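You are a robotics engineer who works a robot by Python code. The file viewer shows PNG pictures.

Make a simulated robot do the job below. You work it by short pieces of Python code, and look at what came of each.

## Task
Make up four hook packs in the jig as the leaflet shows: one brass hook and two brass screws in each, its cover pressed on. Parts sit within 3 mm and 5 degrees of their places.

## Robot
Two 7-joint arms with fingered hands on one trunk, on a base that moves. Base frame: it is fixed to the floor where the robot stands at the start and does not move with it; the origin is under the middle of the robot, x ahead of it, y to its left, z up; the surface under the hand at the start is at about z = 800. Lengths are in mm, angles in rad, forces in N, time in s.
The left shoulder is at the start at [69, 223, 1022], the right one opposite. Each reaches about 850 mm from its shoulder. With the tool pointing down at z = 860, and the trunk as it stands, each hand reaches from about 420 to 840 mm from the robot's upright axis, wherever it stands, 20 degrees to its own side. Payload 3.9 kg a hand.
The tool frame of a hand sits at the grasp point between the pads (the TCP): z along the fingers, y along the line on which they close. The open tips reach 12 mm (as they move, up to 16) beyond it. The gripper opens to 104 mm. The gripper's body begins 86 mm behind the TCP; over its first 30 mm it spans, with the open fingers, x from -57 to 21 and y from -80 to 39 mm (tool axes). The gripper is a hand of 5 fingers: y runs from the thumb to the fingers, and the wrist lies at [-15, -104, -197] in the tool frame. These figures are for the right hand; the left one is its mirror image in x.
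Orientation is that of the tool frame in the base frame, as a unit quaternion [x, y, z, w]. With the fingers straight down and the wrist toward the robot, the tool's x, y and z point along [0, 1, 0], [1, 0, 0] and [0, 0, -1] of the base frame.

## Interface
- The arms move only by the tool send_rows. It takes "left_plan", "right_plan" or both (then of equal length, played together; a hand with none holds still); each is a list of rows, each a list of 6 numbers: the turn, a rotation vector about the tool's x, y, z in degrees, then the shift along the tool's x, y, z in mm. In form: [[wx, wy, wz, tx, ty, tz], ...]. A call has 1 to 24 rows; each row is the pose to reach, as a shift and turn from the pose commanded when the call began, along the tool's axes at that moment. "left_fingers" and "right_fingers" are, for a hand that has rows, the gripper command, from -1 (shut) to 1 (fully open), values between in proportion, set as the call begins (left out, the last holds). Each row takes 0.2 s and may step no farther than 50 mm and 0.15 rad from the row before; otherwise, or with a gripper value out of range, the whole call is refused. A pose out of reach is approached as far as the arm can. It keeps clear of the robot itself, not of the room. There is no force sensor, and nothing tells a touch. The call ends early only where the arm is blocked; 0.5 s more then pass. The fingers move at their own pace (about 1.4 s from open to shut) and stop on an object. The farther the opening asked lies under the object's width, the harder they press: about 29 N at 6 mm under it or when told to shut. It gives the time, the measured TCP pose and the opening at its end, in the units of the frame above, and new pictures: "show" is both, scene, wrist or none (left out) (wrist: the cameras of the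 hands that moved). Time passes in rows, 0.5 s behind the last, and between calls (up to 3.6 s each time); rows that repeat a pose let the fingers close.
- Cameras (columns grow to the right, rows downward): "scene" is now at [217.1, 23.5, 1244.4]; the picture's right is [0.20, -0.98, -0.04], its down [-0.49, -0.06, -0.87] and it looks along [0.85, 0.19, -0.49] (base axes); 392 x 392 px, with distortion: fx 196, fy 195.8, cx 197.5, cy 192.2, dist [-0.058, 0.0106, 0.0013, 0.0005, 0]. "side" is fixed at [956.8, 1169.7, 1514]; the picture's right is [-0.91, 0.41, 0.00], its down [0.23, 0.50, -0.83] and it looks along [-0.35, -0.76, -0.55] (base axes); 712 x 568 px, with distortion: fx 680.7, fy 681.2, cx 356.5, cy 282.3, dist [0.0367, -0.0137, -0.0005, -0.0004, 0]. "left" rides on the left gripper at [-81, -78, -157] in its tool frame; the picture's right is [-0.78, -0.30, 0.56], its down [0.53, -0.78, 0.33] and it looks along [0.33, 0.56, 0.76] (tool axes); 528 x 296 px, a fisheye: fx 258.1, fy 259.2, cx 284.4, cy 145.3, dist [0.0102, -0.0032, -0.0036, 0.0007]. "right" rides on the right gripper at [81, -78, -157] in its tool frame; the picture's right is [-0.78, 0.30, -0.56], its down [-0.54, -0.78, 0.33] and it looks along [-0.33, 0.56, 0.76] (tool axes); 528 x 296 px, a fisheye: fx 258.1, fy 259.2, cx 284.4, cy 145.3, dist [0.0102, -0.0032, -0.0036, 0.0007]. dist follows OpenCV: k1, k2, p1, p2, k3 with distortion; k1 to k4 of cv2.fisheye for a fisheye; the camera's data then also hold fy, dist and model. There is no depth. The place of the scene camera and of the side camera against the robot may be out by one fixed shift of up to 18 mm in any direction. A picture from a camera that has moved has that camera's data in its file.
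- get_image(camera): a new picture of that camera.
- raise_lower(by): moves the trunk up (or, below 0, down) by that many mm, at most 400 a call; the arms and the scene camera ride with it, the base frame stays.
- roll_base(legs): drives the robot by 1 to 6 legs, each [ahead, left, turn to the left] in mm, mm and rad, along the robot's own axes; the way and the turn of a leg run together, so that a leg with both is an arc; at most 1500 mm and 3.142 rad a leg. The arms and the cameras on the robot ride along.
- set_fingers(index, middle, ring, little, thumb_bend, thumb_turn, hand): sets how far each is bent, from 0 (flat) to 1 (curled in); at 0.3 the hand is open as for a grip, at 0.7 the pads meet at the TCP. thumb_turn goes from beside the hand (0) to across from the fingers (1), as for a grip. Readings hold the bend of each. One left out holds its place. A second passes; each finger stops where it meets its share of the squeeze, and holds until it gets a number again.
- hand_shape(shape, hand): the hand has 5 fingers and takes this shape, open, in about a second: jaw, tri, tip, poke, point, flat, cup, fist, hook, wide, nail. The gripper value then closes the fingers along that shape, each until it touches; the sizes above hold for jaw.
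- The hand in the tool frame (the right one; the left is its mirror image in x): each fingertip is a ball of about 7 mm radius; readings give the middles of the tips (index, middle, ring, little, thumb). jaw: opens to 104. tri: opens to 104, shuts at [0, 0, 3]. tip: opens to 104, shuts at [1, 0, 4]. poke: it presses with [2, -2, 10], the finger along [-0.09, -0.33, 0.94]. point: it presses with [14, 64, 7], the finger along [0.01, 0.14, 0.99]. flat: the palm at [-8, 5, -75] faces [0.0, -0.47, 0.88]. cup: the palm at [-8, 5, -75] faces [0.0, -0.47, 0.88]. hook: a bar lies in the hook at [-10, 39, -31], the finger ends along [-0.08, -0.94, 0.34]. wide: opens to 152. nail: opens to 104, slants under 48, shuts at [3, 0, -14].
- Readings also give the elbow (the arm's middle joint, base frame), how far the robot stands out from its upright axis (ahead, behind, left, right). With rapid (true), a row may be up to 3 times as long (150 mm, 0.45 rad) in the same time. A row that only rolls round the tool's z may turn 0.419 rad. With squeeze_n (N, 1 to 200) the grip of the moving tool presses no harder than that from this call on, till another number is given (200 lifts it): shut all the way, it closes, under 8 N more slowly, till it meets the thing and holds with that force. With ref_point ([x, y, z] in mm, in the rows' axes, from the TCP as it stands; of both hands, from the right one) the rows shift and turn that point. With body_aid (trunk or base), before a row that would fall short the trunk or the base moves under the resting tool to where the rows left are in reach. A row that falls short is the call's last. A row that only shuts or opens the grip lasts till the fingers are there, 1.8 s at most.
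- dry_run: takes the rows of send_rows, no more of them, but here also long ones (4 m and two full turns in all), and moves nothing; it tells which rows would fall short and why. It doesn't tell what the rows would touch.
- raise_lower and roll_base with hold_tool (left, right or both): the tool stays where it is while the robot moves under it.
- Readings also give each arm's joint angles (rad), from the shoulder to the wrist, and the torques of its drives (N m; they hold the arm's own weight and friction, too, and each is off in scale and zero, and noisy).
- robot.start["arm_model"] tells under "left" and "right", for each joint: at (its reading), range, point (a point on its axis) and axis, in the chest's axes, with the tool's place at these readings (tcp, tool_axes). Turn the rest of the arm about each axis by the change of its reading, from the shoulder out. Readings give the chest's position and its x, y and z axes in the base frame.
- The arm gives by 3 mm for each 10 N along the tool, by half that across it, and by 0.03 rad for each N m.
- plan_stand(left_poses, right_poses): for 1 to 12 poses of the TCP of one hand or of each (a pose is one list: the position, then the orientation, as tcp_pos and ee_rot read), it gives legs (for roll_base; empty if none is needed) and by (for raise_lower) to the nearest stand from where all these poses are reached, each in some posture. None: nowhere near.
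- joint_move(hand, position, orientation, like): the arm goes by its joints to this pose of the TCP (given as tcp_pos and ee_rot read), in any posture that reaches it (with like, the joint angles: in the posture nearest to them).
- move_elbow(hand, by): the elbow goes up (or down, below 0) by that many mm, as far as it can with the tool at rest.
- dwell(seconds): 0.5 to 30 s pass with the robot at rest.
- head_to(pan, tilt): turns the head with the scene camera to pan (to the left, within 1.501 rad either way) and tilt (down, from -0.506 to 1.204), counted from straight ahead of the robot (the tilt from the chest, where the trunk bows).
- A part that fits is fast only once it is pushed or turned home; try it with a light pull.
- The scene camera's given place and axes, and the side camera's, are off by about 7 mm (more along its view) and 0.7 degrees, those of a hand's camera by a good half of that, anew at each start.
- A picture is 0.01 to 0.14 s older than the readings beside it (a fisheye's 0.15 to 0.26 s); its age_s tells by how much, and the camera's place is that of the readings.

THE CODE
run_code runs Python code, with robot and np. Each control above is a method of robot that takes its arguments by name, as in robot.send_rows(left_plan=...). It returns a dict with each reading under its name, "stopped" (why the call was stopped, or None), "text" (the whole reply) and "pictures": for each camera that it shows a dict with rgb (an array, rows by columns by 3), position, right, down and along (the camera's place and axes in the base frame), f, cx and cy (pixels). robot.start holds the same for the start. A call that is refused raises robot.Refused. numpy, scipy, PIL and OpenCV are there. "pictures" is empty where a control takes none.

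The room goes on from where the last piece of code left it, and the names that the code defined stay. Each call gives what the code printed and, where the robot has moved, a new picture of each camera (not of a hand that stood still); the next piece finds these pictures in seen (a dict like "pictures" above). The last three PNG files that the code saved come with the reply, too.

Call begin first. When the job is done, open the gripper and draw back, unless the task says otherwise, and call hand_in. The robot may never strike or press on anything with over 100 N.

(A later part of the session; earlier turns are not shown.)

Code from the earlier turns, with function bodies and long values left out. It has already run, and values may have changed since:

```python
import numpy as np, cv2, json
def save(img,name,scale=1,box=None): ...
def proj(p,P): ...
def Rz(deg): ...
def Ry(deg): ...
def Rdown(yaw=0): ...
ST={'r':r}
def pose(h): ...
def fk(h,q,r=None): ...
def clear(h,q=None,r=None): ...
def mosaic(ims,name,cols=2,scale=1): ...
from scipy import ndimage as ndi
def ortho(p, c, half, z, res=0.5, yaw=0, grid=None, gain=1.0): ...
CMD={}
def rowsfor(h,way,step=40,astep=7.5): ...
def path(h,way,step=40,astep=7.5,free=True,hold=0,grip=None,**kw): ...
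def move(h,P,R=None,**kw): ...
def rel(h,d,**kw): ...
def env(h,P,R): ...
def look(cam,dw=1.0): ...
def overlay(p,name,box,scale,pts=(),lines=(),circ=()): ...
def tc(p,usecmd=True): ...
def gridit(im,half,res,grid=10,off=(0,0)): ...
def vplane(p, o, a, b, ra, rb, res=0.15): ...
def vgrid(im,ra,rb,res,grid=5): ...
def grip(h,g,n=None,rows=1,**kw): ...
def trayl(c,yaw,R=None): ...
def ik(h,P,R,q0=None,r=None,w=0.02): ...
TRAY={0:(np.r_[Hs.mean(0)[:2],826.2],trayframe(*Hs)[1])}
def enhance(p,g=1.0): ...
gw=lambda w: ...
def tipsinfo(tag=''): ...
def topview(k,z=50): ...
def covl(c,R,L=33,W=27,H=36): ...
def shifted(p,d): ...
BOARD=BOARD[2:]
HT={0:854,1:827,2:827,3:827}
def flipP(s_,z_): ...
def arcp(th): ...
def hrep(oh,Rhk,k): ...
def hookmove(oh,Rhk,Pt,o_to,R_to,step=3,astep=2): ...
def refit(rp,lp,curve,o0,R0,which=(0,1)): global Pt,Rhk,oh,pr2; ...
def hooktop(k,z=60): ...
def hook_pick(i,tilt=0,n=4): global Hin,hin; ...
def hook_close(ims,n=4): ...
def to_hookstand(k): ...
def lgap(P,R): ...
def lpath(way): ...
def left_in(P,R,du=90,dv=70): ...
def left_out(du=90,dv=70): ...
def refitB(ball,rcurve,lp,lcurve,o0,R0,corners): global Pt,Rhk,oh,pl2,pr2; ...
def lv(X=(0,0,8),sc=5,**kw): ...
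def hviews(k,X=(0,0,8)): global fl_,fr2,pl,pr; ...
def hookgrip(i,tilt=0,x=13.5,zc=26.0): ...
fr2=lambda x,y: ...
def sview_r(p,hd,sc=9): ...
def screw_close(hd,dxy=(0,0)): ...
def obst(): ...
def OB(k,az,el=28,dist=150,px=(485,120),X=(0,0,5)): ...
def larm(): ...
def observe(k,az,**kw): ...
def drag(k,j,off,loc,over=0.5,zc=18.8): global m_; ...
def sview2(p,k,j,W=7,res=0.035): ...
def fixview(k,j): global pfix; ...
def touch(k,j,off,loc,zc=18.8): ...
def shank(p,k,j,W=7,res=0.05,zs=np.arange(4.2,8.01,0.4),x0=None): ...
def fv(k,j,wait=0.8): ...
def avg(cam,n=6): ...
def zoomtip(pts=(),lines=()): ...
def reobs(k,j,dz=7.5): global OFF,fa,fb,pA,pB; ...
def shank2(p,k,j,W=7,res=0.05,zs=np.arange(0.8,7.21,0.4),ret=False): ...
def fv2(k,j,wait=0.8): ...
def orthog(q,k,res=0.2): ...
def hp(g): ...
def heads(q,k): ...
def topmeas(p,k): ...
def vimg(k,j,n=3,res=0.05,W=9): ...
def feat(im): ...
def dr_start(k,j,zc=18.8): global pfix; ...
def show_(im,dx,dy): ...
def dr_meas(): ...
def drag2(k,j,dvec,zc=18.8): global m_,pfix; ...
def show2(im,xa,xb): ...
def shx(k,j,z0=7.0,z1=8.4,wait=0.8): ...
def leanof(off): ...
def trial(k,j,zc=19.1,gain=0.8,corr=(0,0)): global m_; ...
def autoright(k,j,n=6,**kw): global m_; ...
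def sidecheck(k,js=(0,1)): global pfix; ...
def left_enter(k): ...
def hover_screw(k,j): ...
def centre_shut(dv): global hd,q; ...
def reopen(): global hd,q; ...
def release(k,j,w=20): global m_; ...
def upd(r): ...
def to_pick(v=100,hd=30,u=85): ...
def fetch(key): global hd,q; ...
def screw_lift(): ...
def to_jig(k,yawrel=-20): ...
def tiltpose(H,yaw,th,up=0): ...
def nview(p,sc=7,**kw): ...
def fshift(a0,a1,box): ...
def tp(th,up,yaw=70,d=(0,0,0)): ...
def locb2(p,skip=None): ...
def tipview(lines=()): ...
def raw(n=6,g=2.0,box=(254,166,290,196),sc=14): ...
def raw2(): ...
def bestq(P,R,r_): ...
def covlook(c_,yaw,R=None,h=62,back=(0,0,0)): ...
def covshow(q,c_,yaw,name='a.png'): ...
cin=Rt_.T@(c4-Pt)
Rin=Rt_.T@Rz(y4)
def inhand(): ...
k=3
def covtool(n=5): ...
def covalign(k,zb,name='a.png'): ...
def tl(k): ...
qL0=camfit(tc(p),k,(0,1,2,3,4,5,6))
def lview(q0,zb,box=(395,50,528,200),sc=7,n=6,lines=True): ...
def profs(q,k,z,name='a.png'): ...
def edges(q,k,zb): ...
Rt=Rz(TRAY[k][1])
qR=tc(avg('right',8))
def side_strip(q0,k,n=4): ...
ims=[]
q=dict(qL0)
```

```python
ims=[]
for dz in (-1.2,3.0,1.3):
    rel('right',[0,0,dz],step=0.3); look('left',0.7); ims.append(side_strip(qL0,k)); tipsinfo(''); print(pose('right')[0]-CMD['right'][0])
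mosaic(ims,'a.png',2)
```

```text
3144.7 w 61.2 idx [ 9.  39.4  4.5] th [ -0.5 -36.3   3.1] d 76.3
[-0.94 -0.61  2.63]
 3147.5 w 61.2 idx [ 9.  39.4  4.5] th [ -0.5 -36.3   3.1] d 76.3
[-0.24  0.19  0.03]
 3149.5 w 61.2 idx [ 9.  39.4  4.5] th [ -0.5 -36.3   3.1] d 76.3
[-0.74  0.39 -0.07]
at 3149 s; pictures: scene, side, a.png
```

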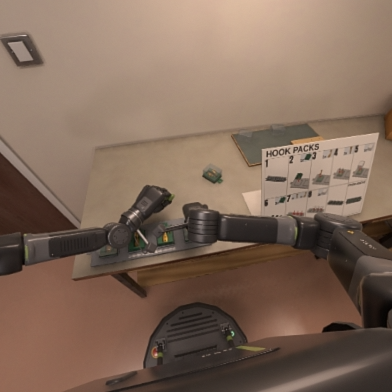

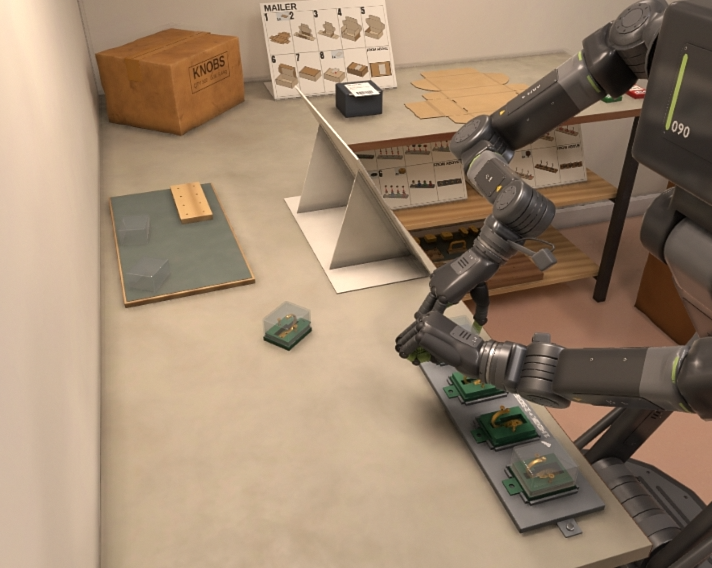

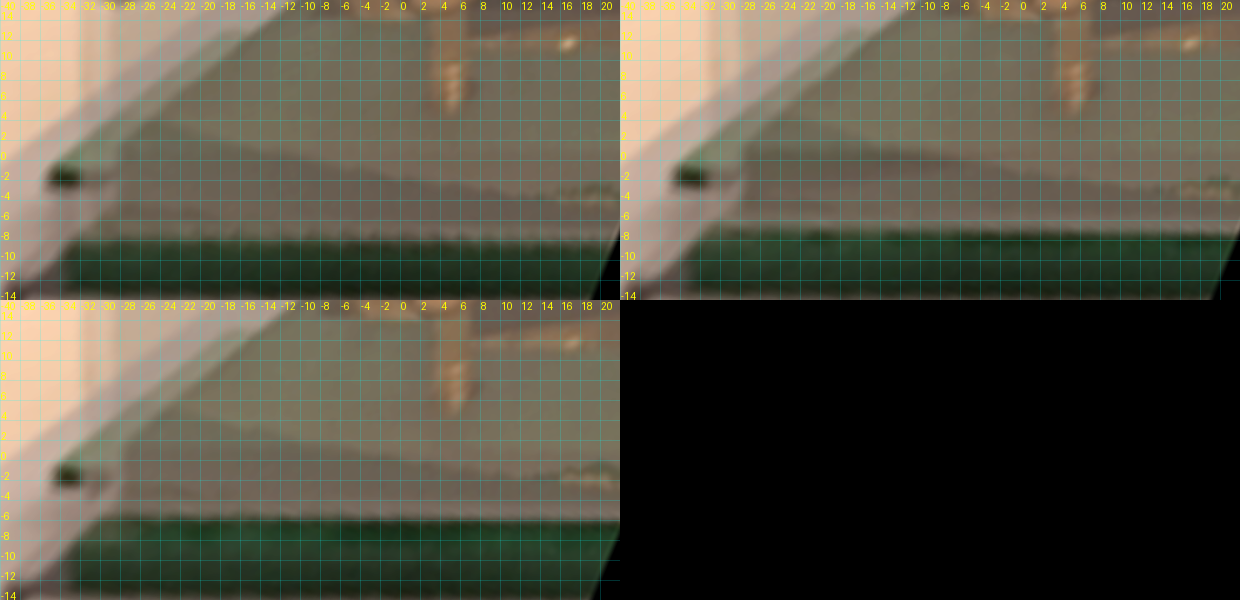

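```python
rel('right',[0,0,-4.0],step=0.4); Pgrip=CMD['right'][0].copy()+[0,0,2.3]; Rgrip=CMD['right'][1].copy()
grip('right',gw(84)); rel('right',[0,0,34],step=6); grip('right',gw(10),n=15); tipsinfo('')
c_,yaw=TRAY[k]; print(ST['r']['right_fingertips'])
move('right',c_+[0,0,43]+Rz(yaw)@np.array([0,1.0,0]),Rdown(yaw),step=4); look('left',0.7); ims=[side_strip(qL0,k)]; T0=np.array(ST['r']['right_joint torques']); P0=CMD['right'][0].copy()
for dz in (5,3,2):
    path('right',[(CMD['right'][0]-[0,0,dz],None)],step=0.6,free=False); look('left',0.7); ims.append(side_strip(qL0,k)); print(P0[2]-CMD['right'][0][2],pose('right')[0]-CMD['right'][0],np.array(ST['r']['right_joint torques'])-T0)
mosaic(ims,'a.png',2)
```

```text
3156.9 w 10.6 idx [8.6 9.9 3. ] th [ -0.4 -10.1   1.9] d 22.0
[[8.6, 9.9, 3.0], [-10.0, 10.0, 3.1], [-25.2, -7.2, -54.9], [-36.0, -8.0, -61.8], [-0.4, -10.1, 1.9]]
5.0 [-1.69  0.03  2.5 ] [-2.01  0.28 -0.43 -1.22  0.48 -0.01  0.01]
8.0 [-1.59  0.43  5.5 ] [-3.3   0.73 -1.52 -2.42  1.2  -0.1  -0.04]
10.0 [-1.39  0.23  7.3 ] [-4.37  0.87 -2.88 -2.93  1.43 -0.26 -0.09]
at 3165 s; pictures: scene, right, side, a.png
```

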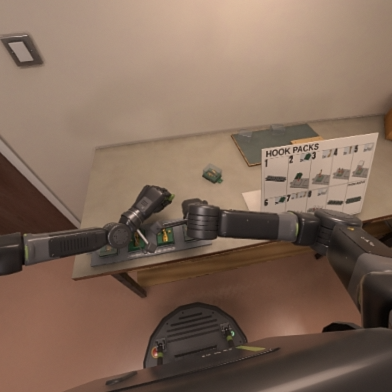

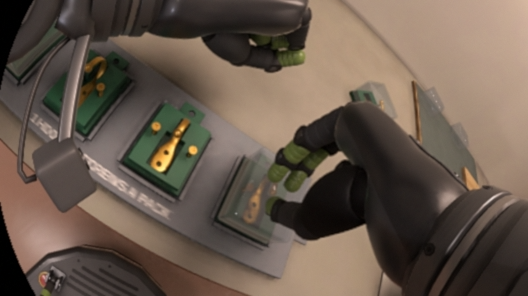

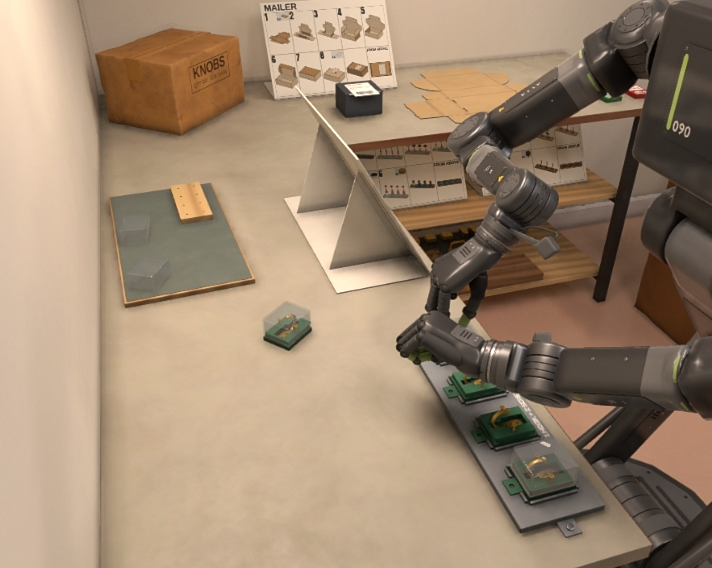

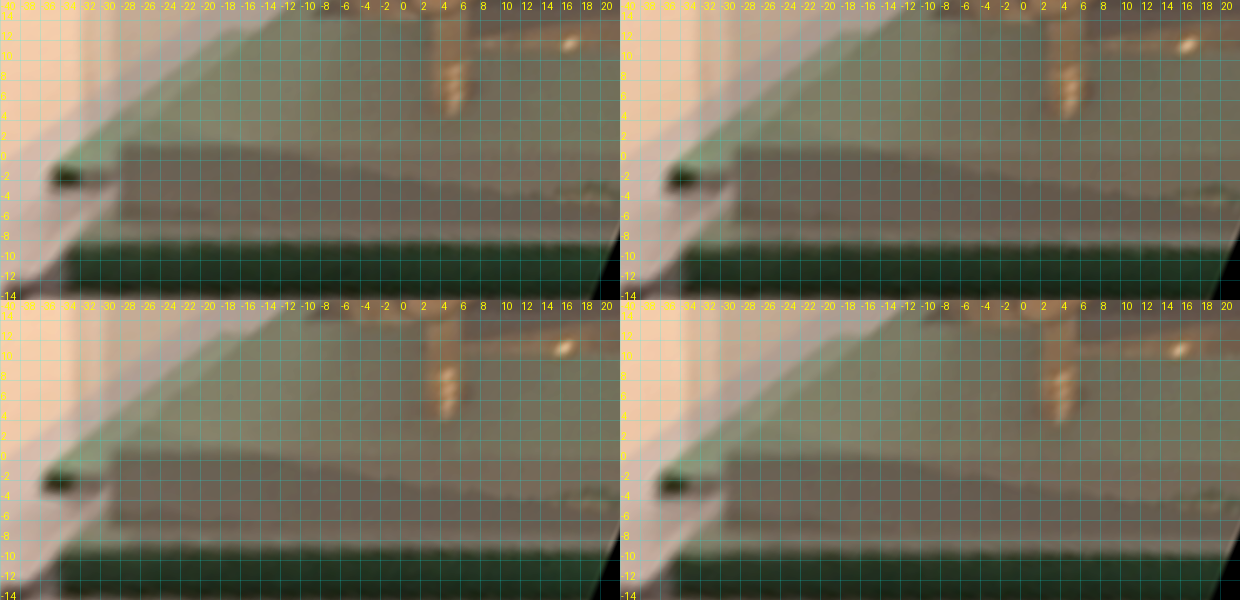

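```python
def force(T0):
    qq=np.array(ST['r']['right_joint angles']); J=[]
    for i in range(7):
        d=np.zeros(7); d[i]=1e-4; J.append((fk('right',qq+d)[0][7]-fk('right',qq-d)[0][7])/2e-4/1000)
    J=np.array(J); return np.linalg.lstsq(J,np.array(ST['r']['right_joint torques'])-T0,rcond=None)[0]
print('F',force(T0))
path('right',[(P0,None)],step=0.8); rel('right',[0,0,6],step=3); grip('right',gw(84),n=8)
move('right',Pgrip+[0,0,22],Rgrip,step=5); move('right',Pgrip,Rgrip,step=4); grip('right',gw(56),n=8); tipsinfo('')
look('left',0.7); ims=[side_strip(qL0,k)]; T0=np.array(ST['r']['right_joint torques'])
for dz in (1.3,1.3):
    rel('right',[0,0,dz],step=0.3); look('left',0.7); ims.append(side_strip(qL0,k)); print(pose('right')[0]-CMD['right'][0],force(T0))
mosaic(ims,'a.png',2)
```

```text
F [  1.48   1.11 -12.44]
 3173.6 w 61.6 idx [ 8.5 37.7  3.7] th [ -0.2 -39.1   3.4] d 77.3
[ 0.9  -0.48 -0.  ] [ 1.55  1.5  -0.45]
[-0.    0.42 -0.  ] [0.1  1.79 0.86]
at 3178 s; pictures: scene, right, side, a.png
```

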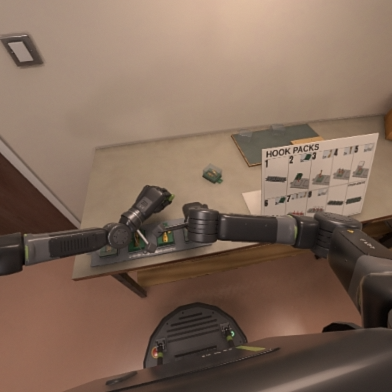

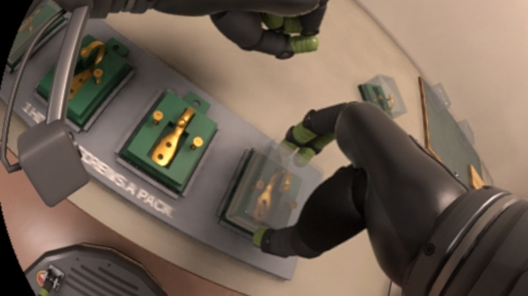

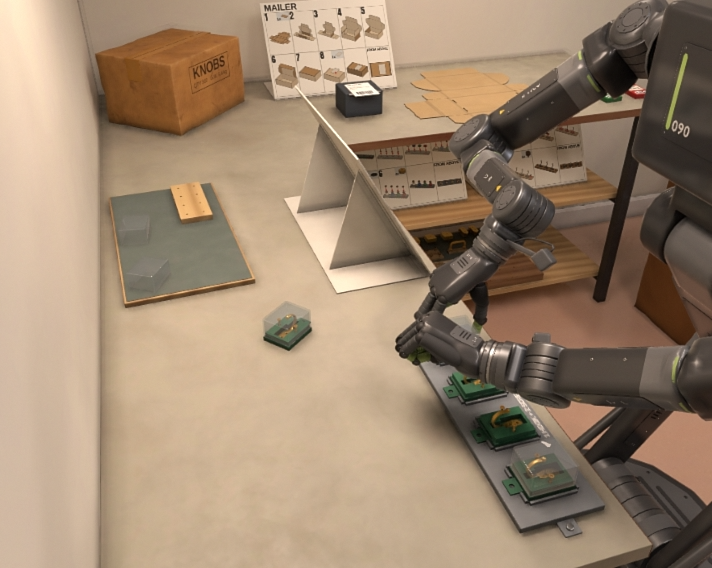

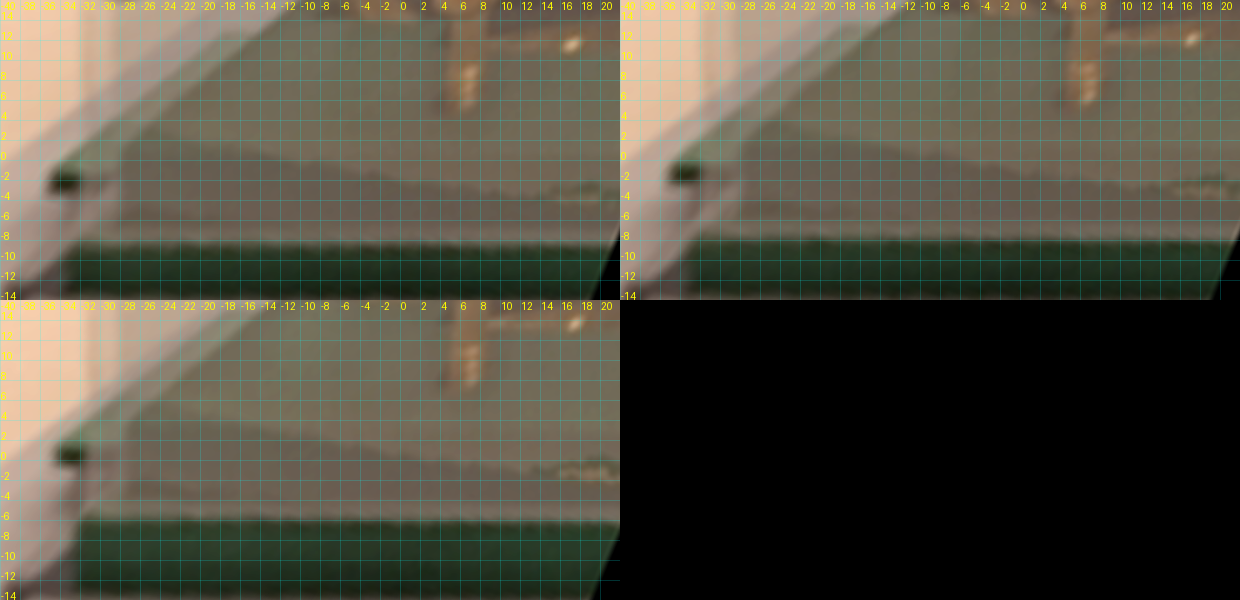

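```python
print(CMD['right'][0],Pgrip,pose('right')[0],k)
ims=[side_strip(qL0,3)]
rel('right',[0,0,-1.3],step=0.22); look('left',0.5); ims.append(side_strip(qL0,3))
rel('right',[0,0,-1.0],step=0.2); look('left',0.5); ims.append(side_strip(qL0,3))
print(CMD['right'][0],pose('right')[0])
mosaic(ims,'a.png',3)
```

```text
[454.4  429.48 847.4 ] [454.34 429.51 844.77] [454.4 429.9 847.4] 3
[454.4  429.48 845.1 ] [454.6 429.9 844.3]
at 3182 s; pictures: scene, side, a.png
```

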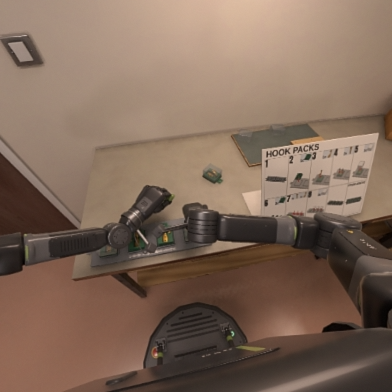

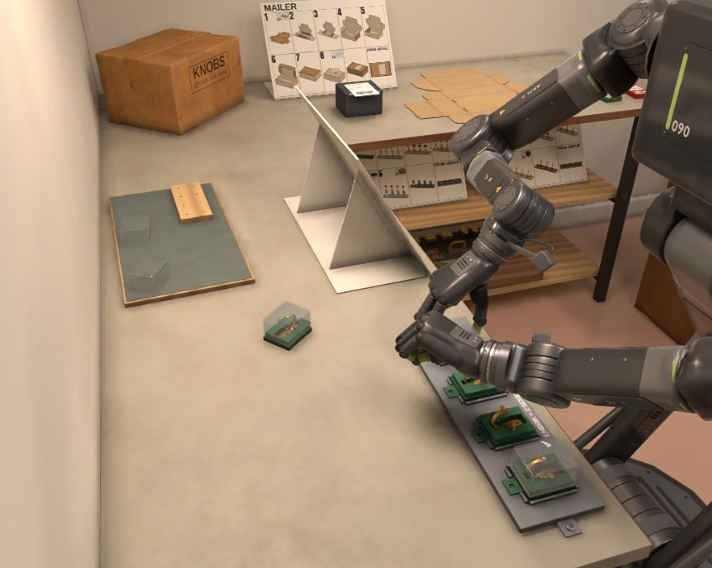

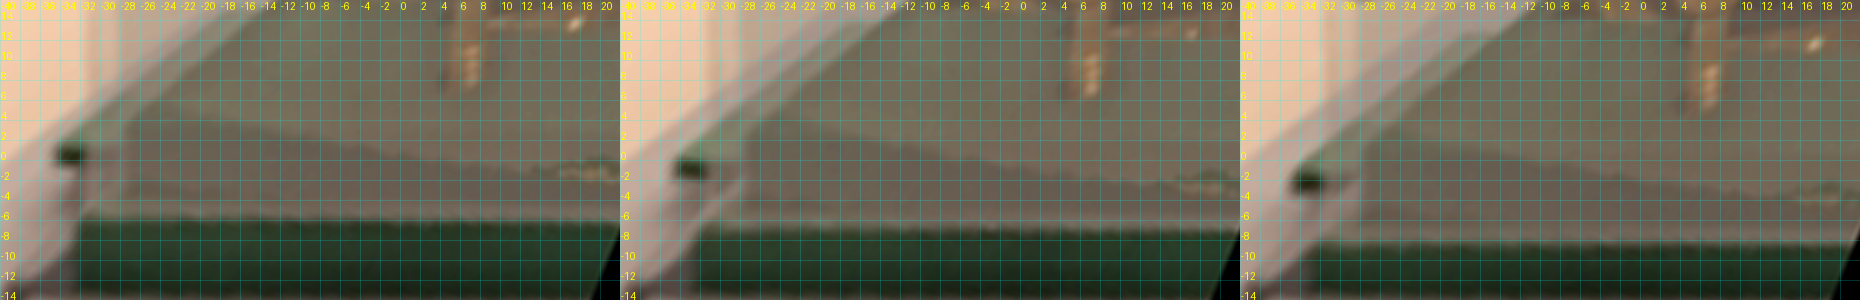

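```python
rel('right',[0,0,-0.3],step=0.15)
grip('right',gw(84),rows=4)
ims=[side_strip(qL0,3)]
rel('right',[0,0,40],step=5)
ims.append(side_strip(qL0,3))
mosaic(ims,'b.png',2)
HT[3]=855
sidecheck(3)
```

```text
obs 74 gap 31 arm 32 tclear 150
at 3191 s; pictures: scene, right, left, side, b.png, a.png
```

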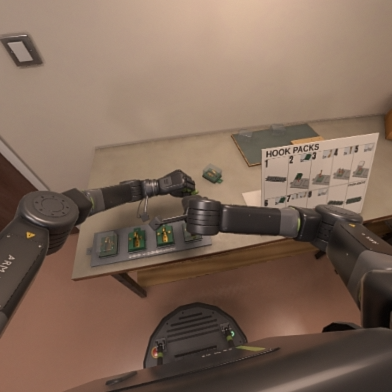

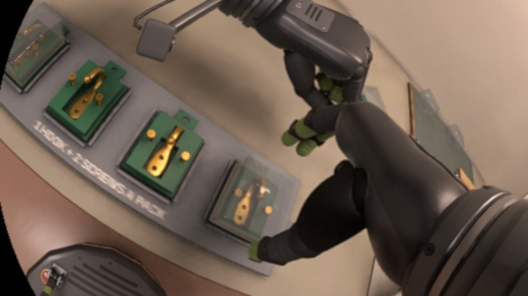

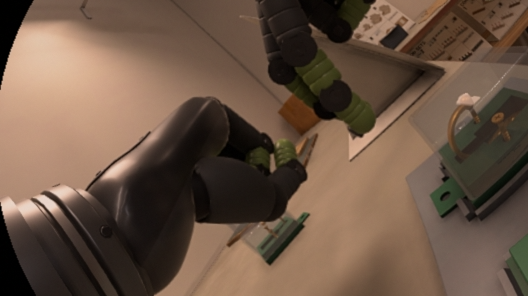

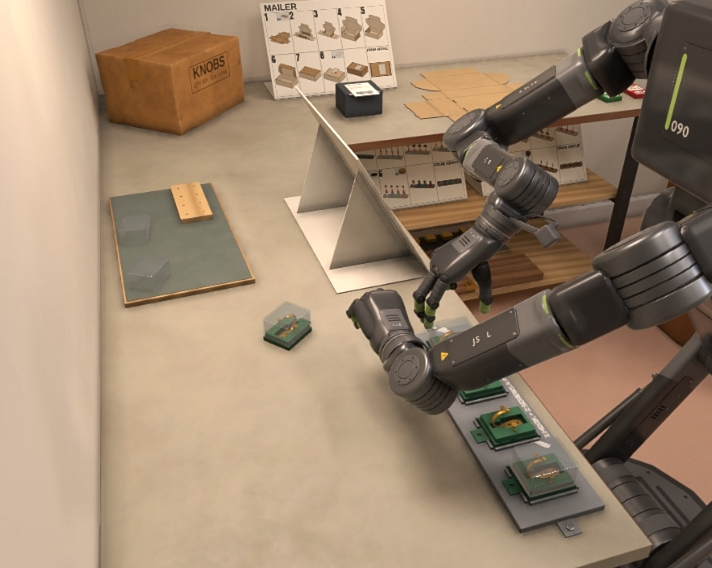

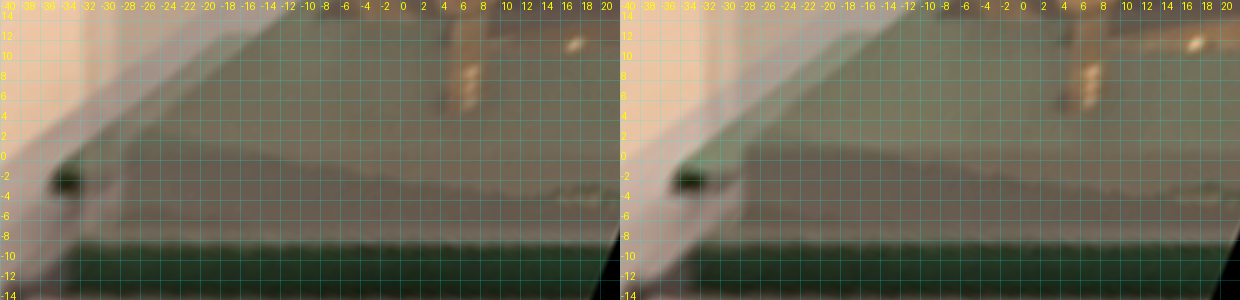

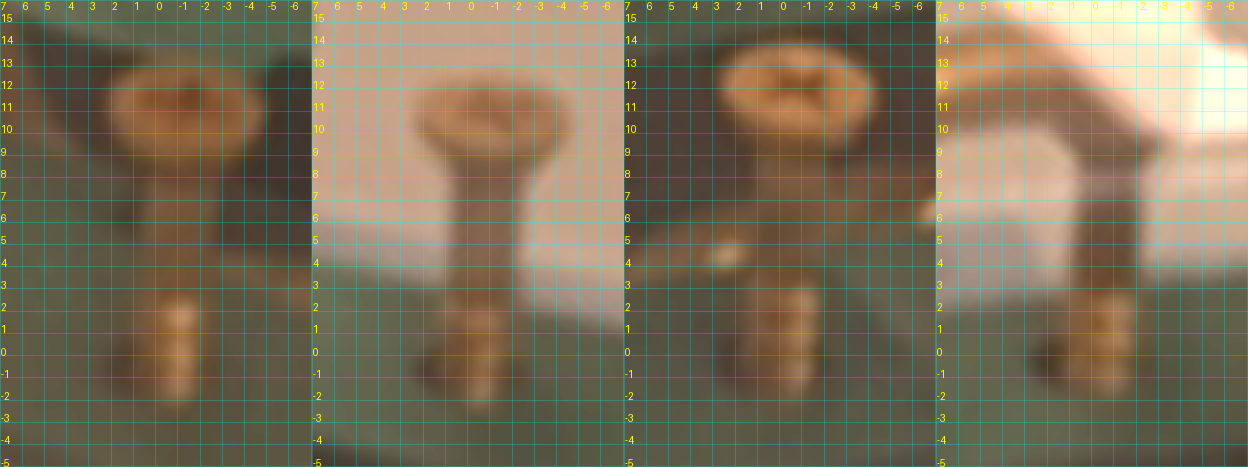

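```python
def sview3(p,k,j,W=7,res=0.03,z0=-4,z1=15):
    Hk=trayl(*TRAY[k])[1][j]; d=Hk-p['position']; d[2]=0; d/=np.linalg.norm(d); n=np.array([d[1],-d[0],0])
    a_=np.arange(-W,W,res); z=np.arange(z1,z0,-res); A,Z=np.meshgrid(a_,z)
    P=Hk+A.reshape(-1,1)*n+Z.reshape(-1,1)*np.array([0,0,1.]); q=proj(p,P).astype(np.float32).reshape(A.shape+(2,))
    im=cv2.remap(p['rgb'].astype(np.float32),q[...,0],q[...,1],cv2.INTER_CUBIC)
    lo,hi=np.percentile(im,1),np.percentile(im,97); im=np.clip((im-lo)/(hi-lo),0,1)**0.7*255
    im=np.ascontiguousarray(im.astype(np.uint8))
    for x in range(-6,7,2):
        X=int((x+W)/res); 
        for zz in range(int(z0)+1,int(z1),1): cv2.circle(im,(X,int((z1-zz)/res)),1 if zz%4 else 2,(0,255,255),-1)
        cv2.putText(im,str(x),(X-5,12),cv2.FONT_HERSHEY_SIMPLEX,0.4,(255,255,0),1)
    for zz in range(0,13,4): cv2.putText(im,str(zz),(2,int((z1-zz)/res)+4),cv2.FONT_HERSHEY_SIMPLEX,0.4,(255,255,0),1)
    return im
SV={}
look('left',0.5); SV[(3,74)]=tc(avg('left',10))
observe(3,118); SV[(3,118)]=tc(avg('left',10))
mosaic([sview3(SV[(3,az)],3,j_) for j_ in (0,1) for az in (118,74)],'b.png',4)
left_out()
m_=topview(3,z=56); save(m_[0],'a.png')
```

```text
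obs 118 gap 31 arm 28 tclear 131
path gap 55 lclear 28 table 62
gap 91 tclear 236 lclear 141
cc 0.37 [5.  0.8] heads du,dv,dia,bright [[3.44, -0.27, 7.98, 226.84], [3.41, 0.42, 7.86, 204.99]]
at 3200 s; pictures: scene, right, left, side, b.png, a.png
```

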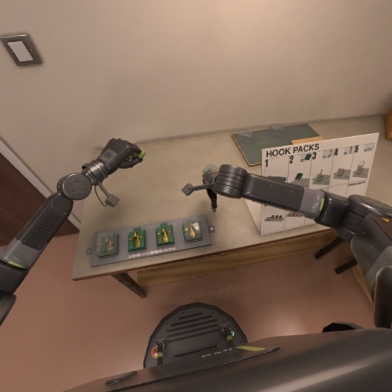

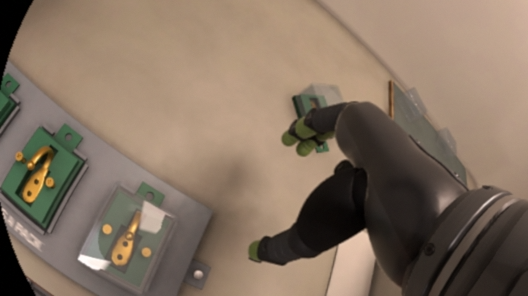

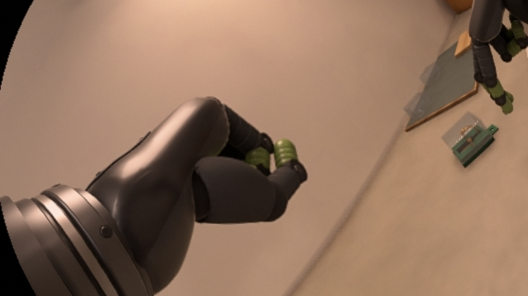

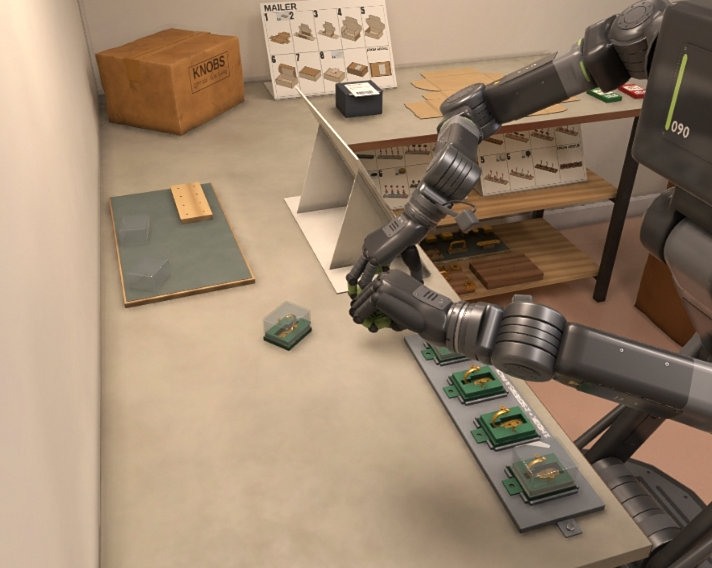

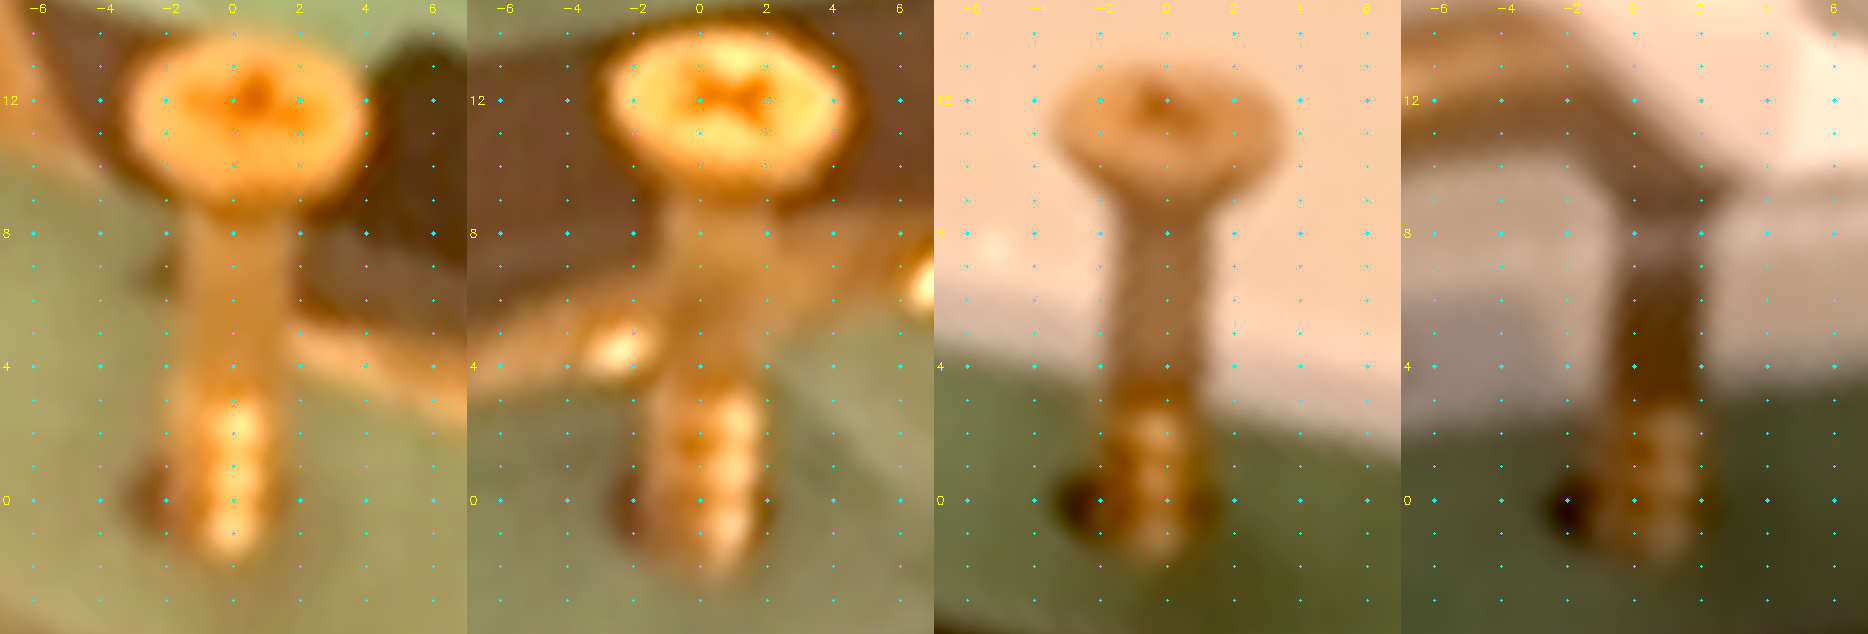

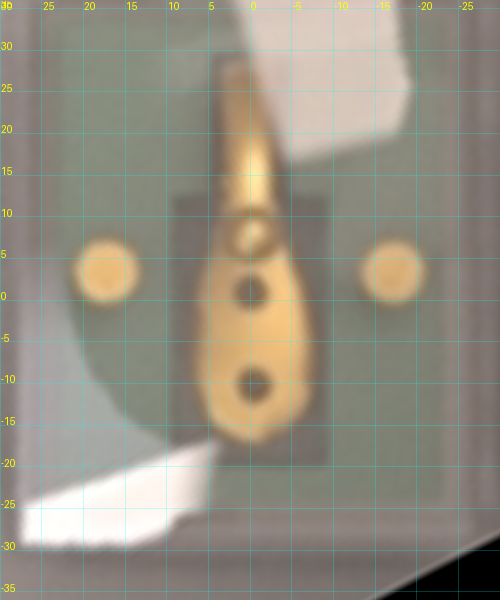

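```python
look('right',0.5); pT3=tc(avg('right',8))
def pocketmeas(p,k,show=True):
    c_,yaw=TRAY[k]; res=0.1
    im=ortho(p,c_,(36,30),c_[2],res,yaw).astype(float); us=36-np.arange(im.shape[0])*res; vs=30-np.arange(im.shape[1])*res
    y=im[:,:,1]-im[:,:,0]*0.5
    def edge(ur,vrs,ax):
        mu=(us>=ur[0])&(us<=ur[1]); mv=np.zeros(len(vs),bool)
        for vr in vrs: mv|=(vs>=vr[0])&(vs<=vr[1])
        s_=y[mu][:,mv]; x,yy=(vs[mv],s_.mean(0)) if ax=='v' else (us[mu],s_.mean(1))
        g=np.abs(np.gradient(ndi.gaussian_filter1d(yy,3),x)); w=np.clip(g-0.5*g.max(),0,None); return float((w*x).sum()/w.sum())
    ef=edge((5,11),[(6.5,8.8),(-8.8,-6.5)],'u'); en=edge((-29,-23.3),[(-8.8,-6)],'u')
    el=edge((-4,6),[(7.6,12.5)],'v'); er=edge((-4,6),[(-12.5,-7.6)],'v')
    du,dv=(ef+en)/2+9,(el+er)/2
    q=shifted(p,-(Rz(yaw)@np.array([du,dv,0]))*SG); h_=heads(q,k)
    print('pocket far %.2f near %.2f left %.2f right %.2f'%(ef,en,el,er),'heads',np.round(h_[:,:3],2).tolist(),'cam uv',np.round(Rz(yaw).T@(q['position']-c_),1))
    return q,h_
SG=1
ims=[]
for k_ in (3,2):
    c_,yaw=TRAY[k_]
    for z_ in (0,11.5): ims.append(gridit(ortho(enhance(pT3),c_,(36,30),c_[2]+z_,0.13,yaw),(36,30),0.13,5))
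mosaic(ims,'a.png',4)
```

```text
at 3200 s; pictures: scene, side, a.png
```

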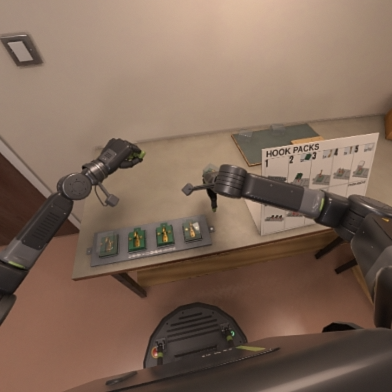

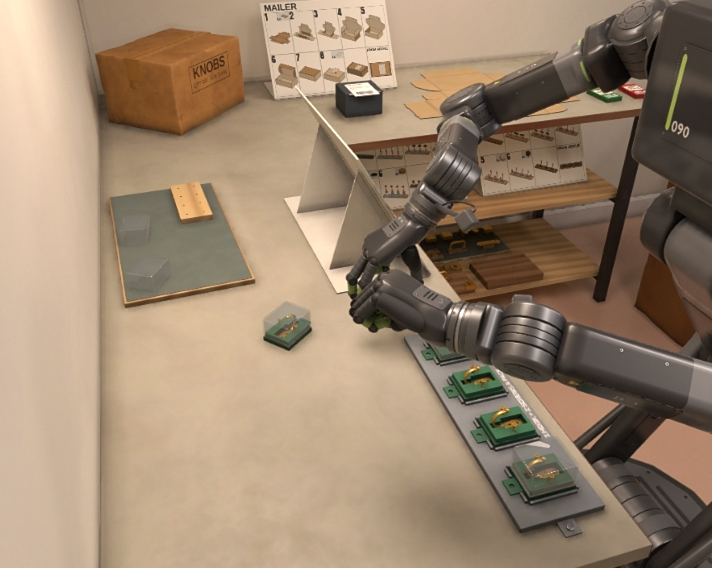

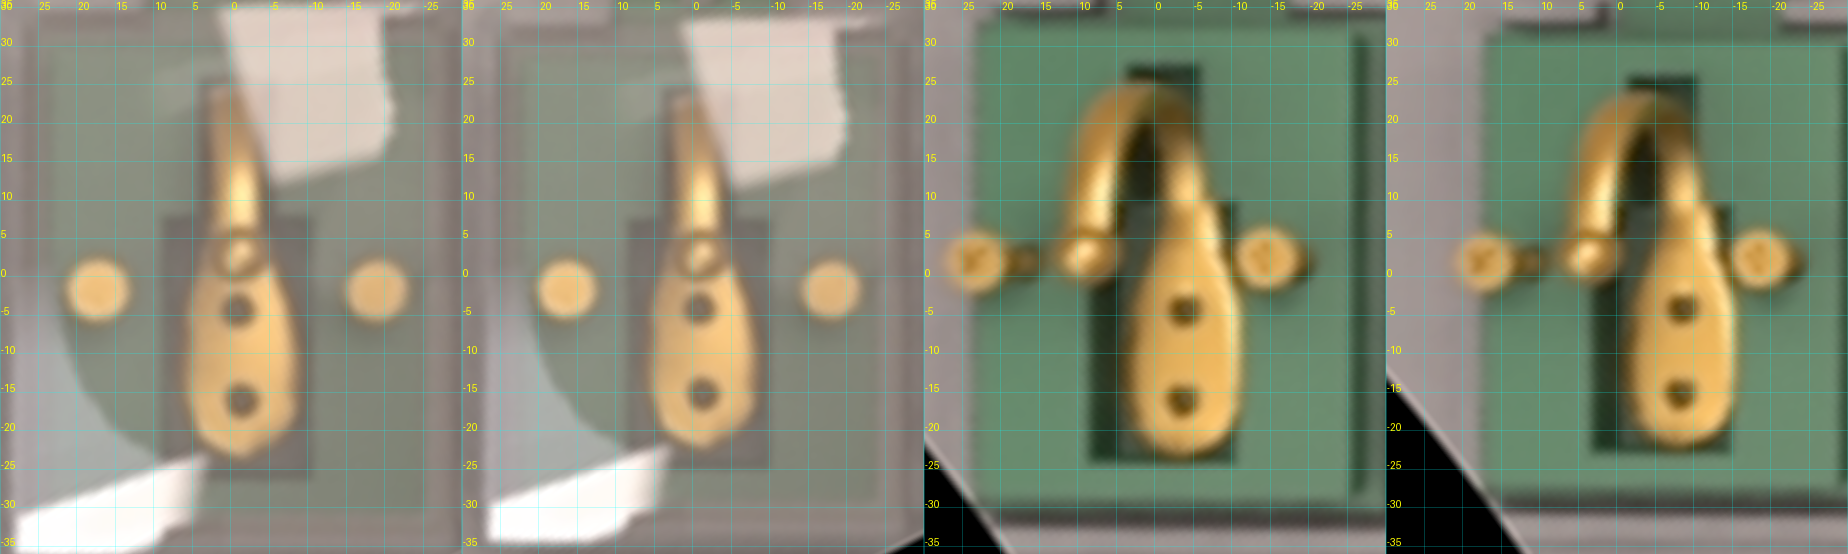

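```python
to_pick(0,hd=60,u=95)
print(ST['r']['robot x, y, heading'],ST['r']['chest position'],CMD['right'][0],clear('right'))
```

```text
elbow before 1156.7
after 1217.1
drive clearance [171. 172. 169.]
[87.3, -9.8, 0.922] [72.5, -33.4, 1270.0] [ 571.9  326.1 1152.6] [176. 181. 166.]
at 3215 s; pictures: scene, right, left, side
```

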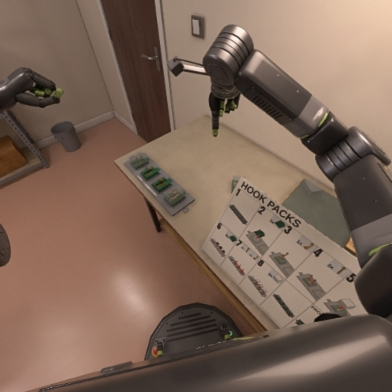

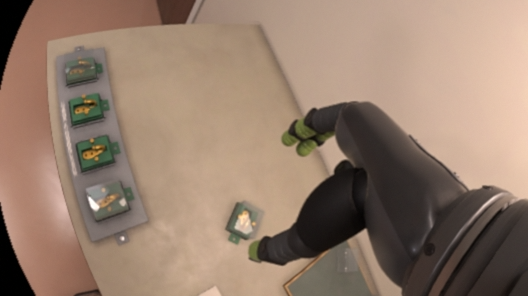

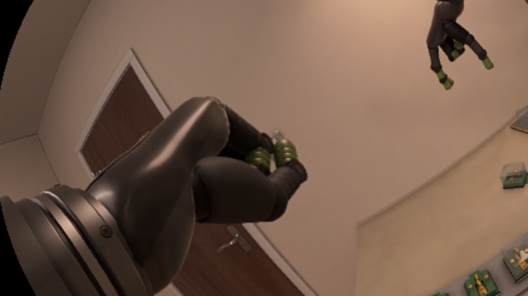

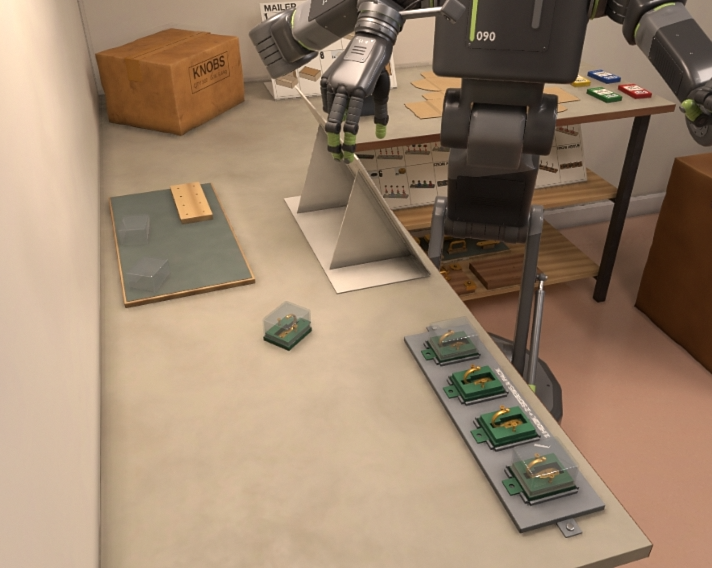

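```python
for nm,c1,yw in (('C1',np.array([866,18.5,848.]),50.),('C2',np.array([860,-167,848.]),73.5)):
    for tilt in (0,-10,-15,-20,-25):
        R=Rdown(yw)@Ry(tilt); P=c1+[0,0,-10.5]
        qq,e_=ik('right',P,R); print(nm,tilt,'err %.3f'%e_,'elbow %.2f'%qq[3],clear('right',qq),env('right',P,R),bestq(P,R,ST['r']))
print(np.round(Rdown(50)@Ry(-20),2)); print(BOARD if len(BOARD)<20 else len(BOARD)); print(cin,Rin)
```

```text
C1 0 err 0.001 elbow 0.85 [ 94. 105. 328.] [231. -16.  24.] (np.float64(153.0), np.float64(0.85))
C1 -10 err 0.001 elbow 1.02 [129. 142. 298.] [214.  -8.  24.] (np.float64(158.0), np.float64(1.01))
C1 -15 err 0.001 elbow 1.08 [142. 158. 284.] [207.  -4.  23.] (np.float64(150.0), np.float64(1.08))
C1 -20 err 0.001 elbow 1.13 [147. 164. 270.] [203.   0.  23.] (np.float64(142.0), np.float64(1.13))
C1 -25 err 0.001 elbow 1.17 [147. 163. 257.] [197.   3.  22.] (np.float64(135.0), np.float64(1.17))
C2 0 err 0.012 elbow 0.18 [126. 139. 387.] [268. -15.  24.] None
C2 -10 err 0.001 elbow 0.75 [114. 126. 355.] [246.  -6.  24.] (np.float64(168.0), np.float64(0.75))
C2 -15 err 0.001 elbow 0.89 [187. 206. 338.] [238.  -1.  23.] (np.float64(178.0), np.float64(0.89))
C2 -20 err 0.001 elbow 1.00 [192. 208. 321.] [231.   1.  23.] (np.float64(185.0), np.float64(1.0))
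C2 -25 err 0.001 elbow 1.09 [196. 207. 306.] [227.   4.  22.] (np.float64(190.0), np.float64(1.09))
[[-0.72  0.64  0.26]
 [ 0.6   0.77 -0.22]
 [-0.34  0.   -0.94]]
[array([ 709.3 , -200.45,  824.  ]), array([ 745.4 , -203.15,  824.  ]), array([ 741.9, -249.3,  824. ]), array([ 705.8, -246.6,  824. ]), array([ 738.4 , -295.45,  824.  ]), array([ 698.8, -338.9,  824. ]), array([ 734.9, -341.6,  824. ]), array([ 702.3 , -292.75,  824.  ])]
[ -1.06   0.06 -10.25] [[ 0.  1. -0.]
 [ 1. -0. -0.]
 [-0. -0. -1.]]
at 3215 s; pictures: none, as the robot has not moved
```

```python
def chk(way,step=40):
    qq=ST['r']['right_joint angles']; lo=np.array([1e3]*6); em=0
    for P,R in rowsfor('right',way,step,7.5):
        qq,e_=ik('right',P,R,q0=qq); lo=np.minimum(lo,np.r_[clear('right',qq),env('right',P,R)]); em=max(em,e_)
    print('path clear/env',lo,'ikerr %.3f'%em); return lo,em
cC=np.array([866,18.5,848.]); yC=50.; Rg=Rdown(yC)@Ry(-20)
Pl=cC+[-22,8,62]
way=[(np.array([740,230,1130.]),Rdown(45)@Ry(-10)),(np.array([810,90,1020.]),Rg),(Pl+[0,0,30],Rg),(Pl,Rg)]
lo,em=chk(way)
assert lo[:3].min()>85 and lo[3]>60 and lo[4]>0 and em<0.01
upd(robot.hand_shape(shape='tri',hand='right')); grip('right',gw(84),n=8)
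path('right',way,step=30,astep=5); look('right',0.7); q=tc(avg('right',6)); print(clear('right'),pose('right')[0]-Pl)
covshow(q,cC,yC)
```

```text
path clear/env [167. 184. 166. 114.  23.  95.] ikerr 0.000
[166. 185. 251.] [0.2 1.6 1.7]
at 3223 s; pictures: scene, right, side, a.png
```

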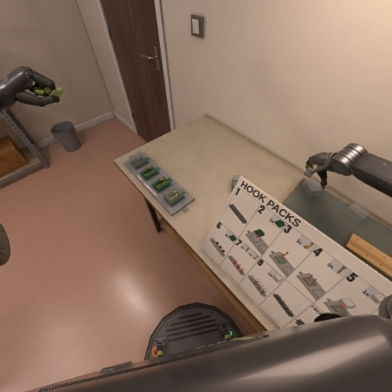

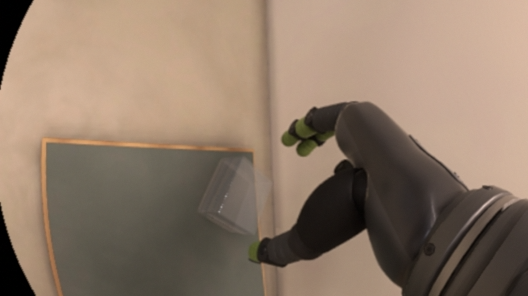

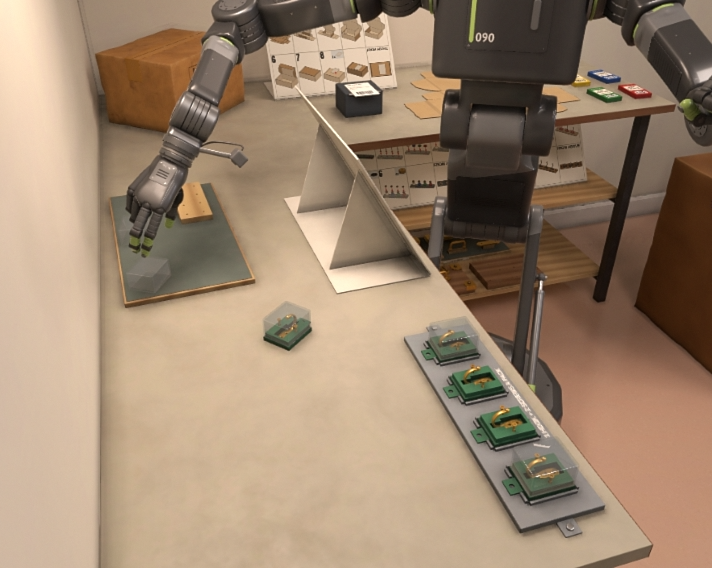

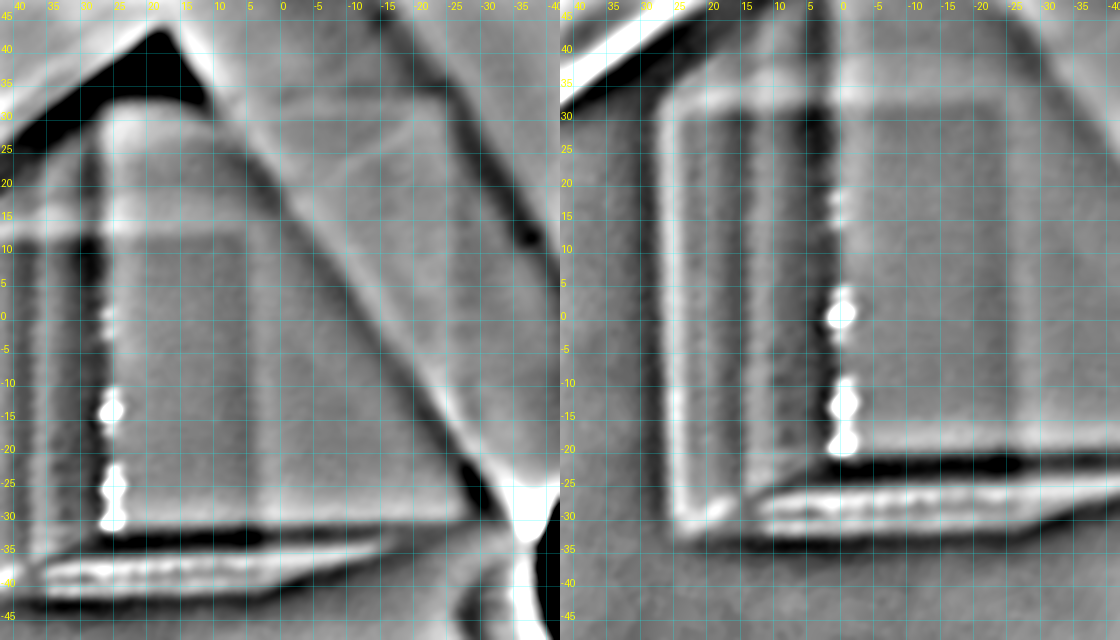

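```python
cC=cC+Rz(50)@[0.8,0,0]; yC=51.3; Rg=Rdown(yC)@Ry(-20)
def goto_meas(T,n=3,tol=0.4):
    for it in range(n):
        upd(robot.dwell(seconds=0.5)); e=pose('right')[0]-T; print('err',e)
        if np.abs(e).max()<tol: break
        if it<n-1: rel('right',-e*0.9)
T=cC+[0,0,-12]+Rg@[1.0,0,0]
print(env('right',T,Rg))
path('right',[(T+[0,0,42],Rg)],step=12); goto_meas(T+[0,0,42],2)
q=tc(avg('right',4)); im1=overlay(enhance(q),None,(170,110,340,270),5,lines=covl(cC,Rz(yC),32.5,26))
rel('right',[0,0,-42],step=7); goto_meas(T,3)
q=tc(avg('right',4)); im2=overlay(enhance(q),None,(190,110,360,270),5,lines=covl(cC,Rz(yC),32.5,26))
mosaic([im1,im2],'a.png',2)
```

```text
[203.   2.  21.]
err [-0.38  0.3  -0.26]
err [-0.78 -0.   -1.26]
err [ 0.42 -1.2   0.74]
err [0.42 1.5  1.24]
at 3229 s; pictures: scene, right, side, a.png
```

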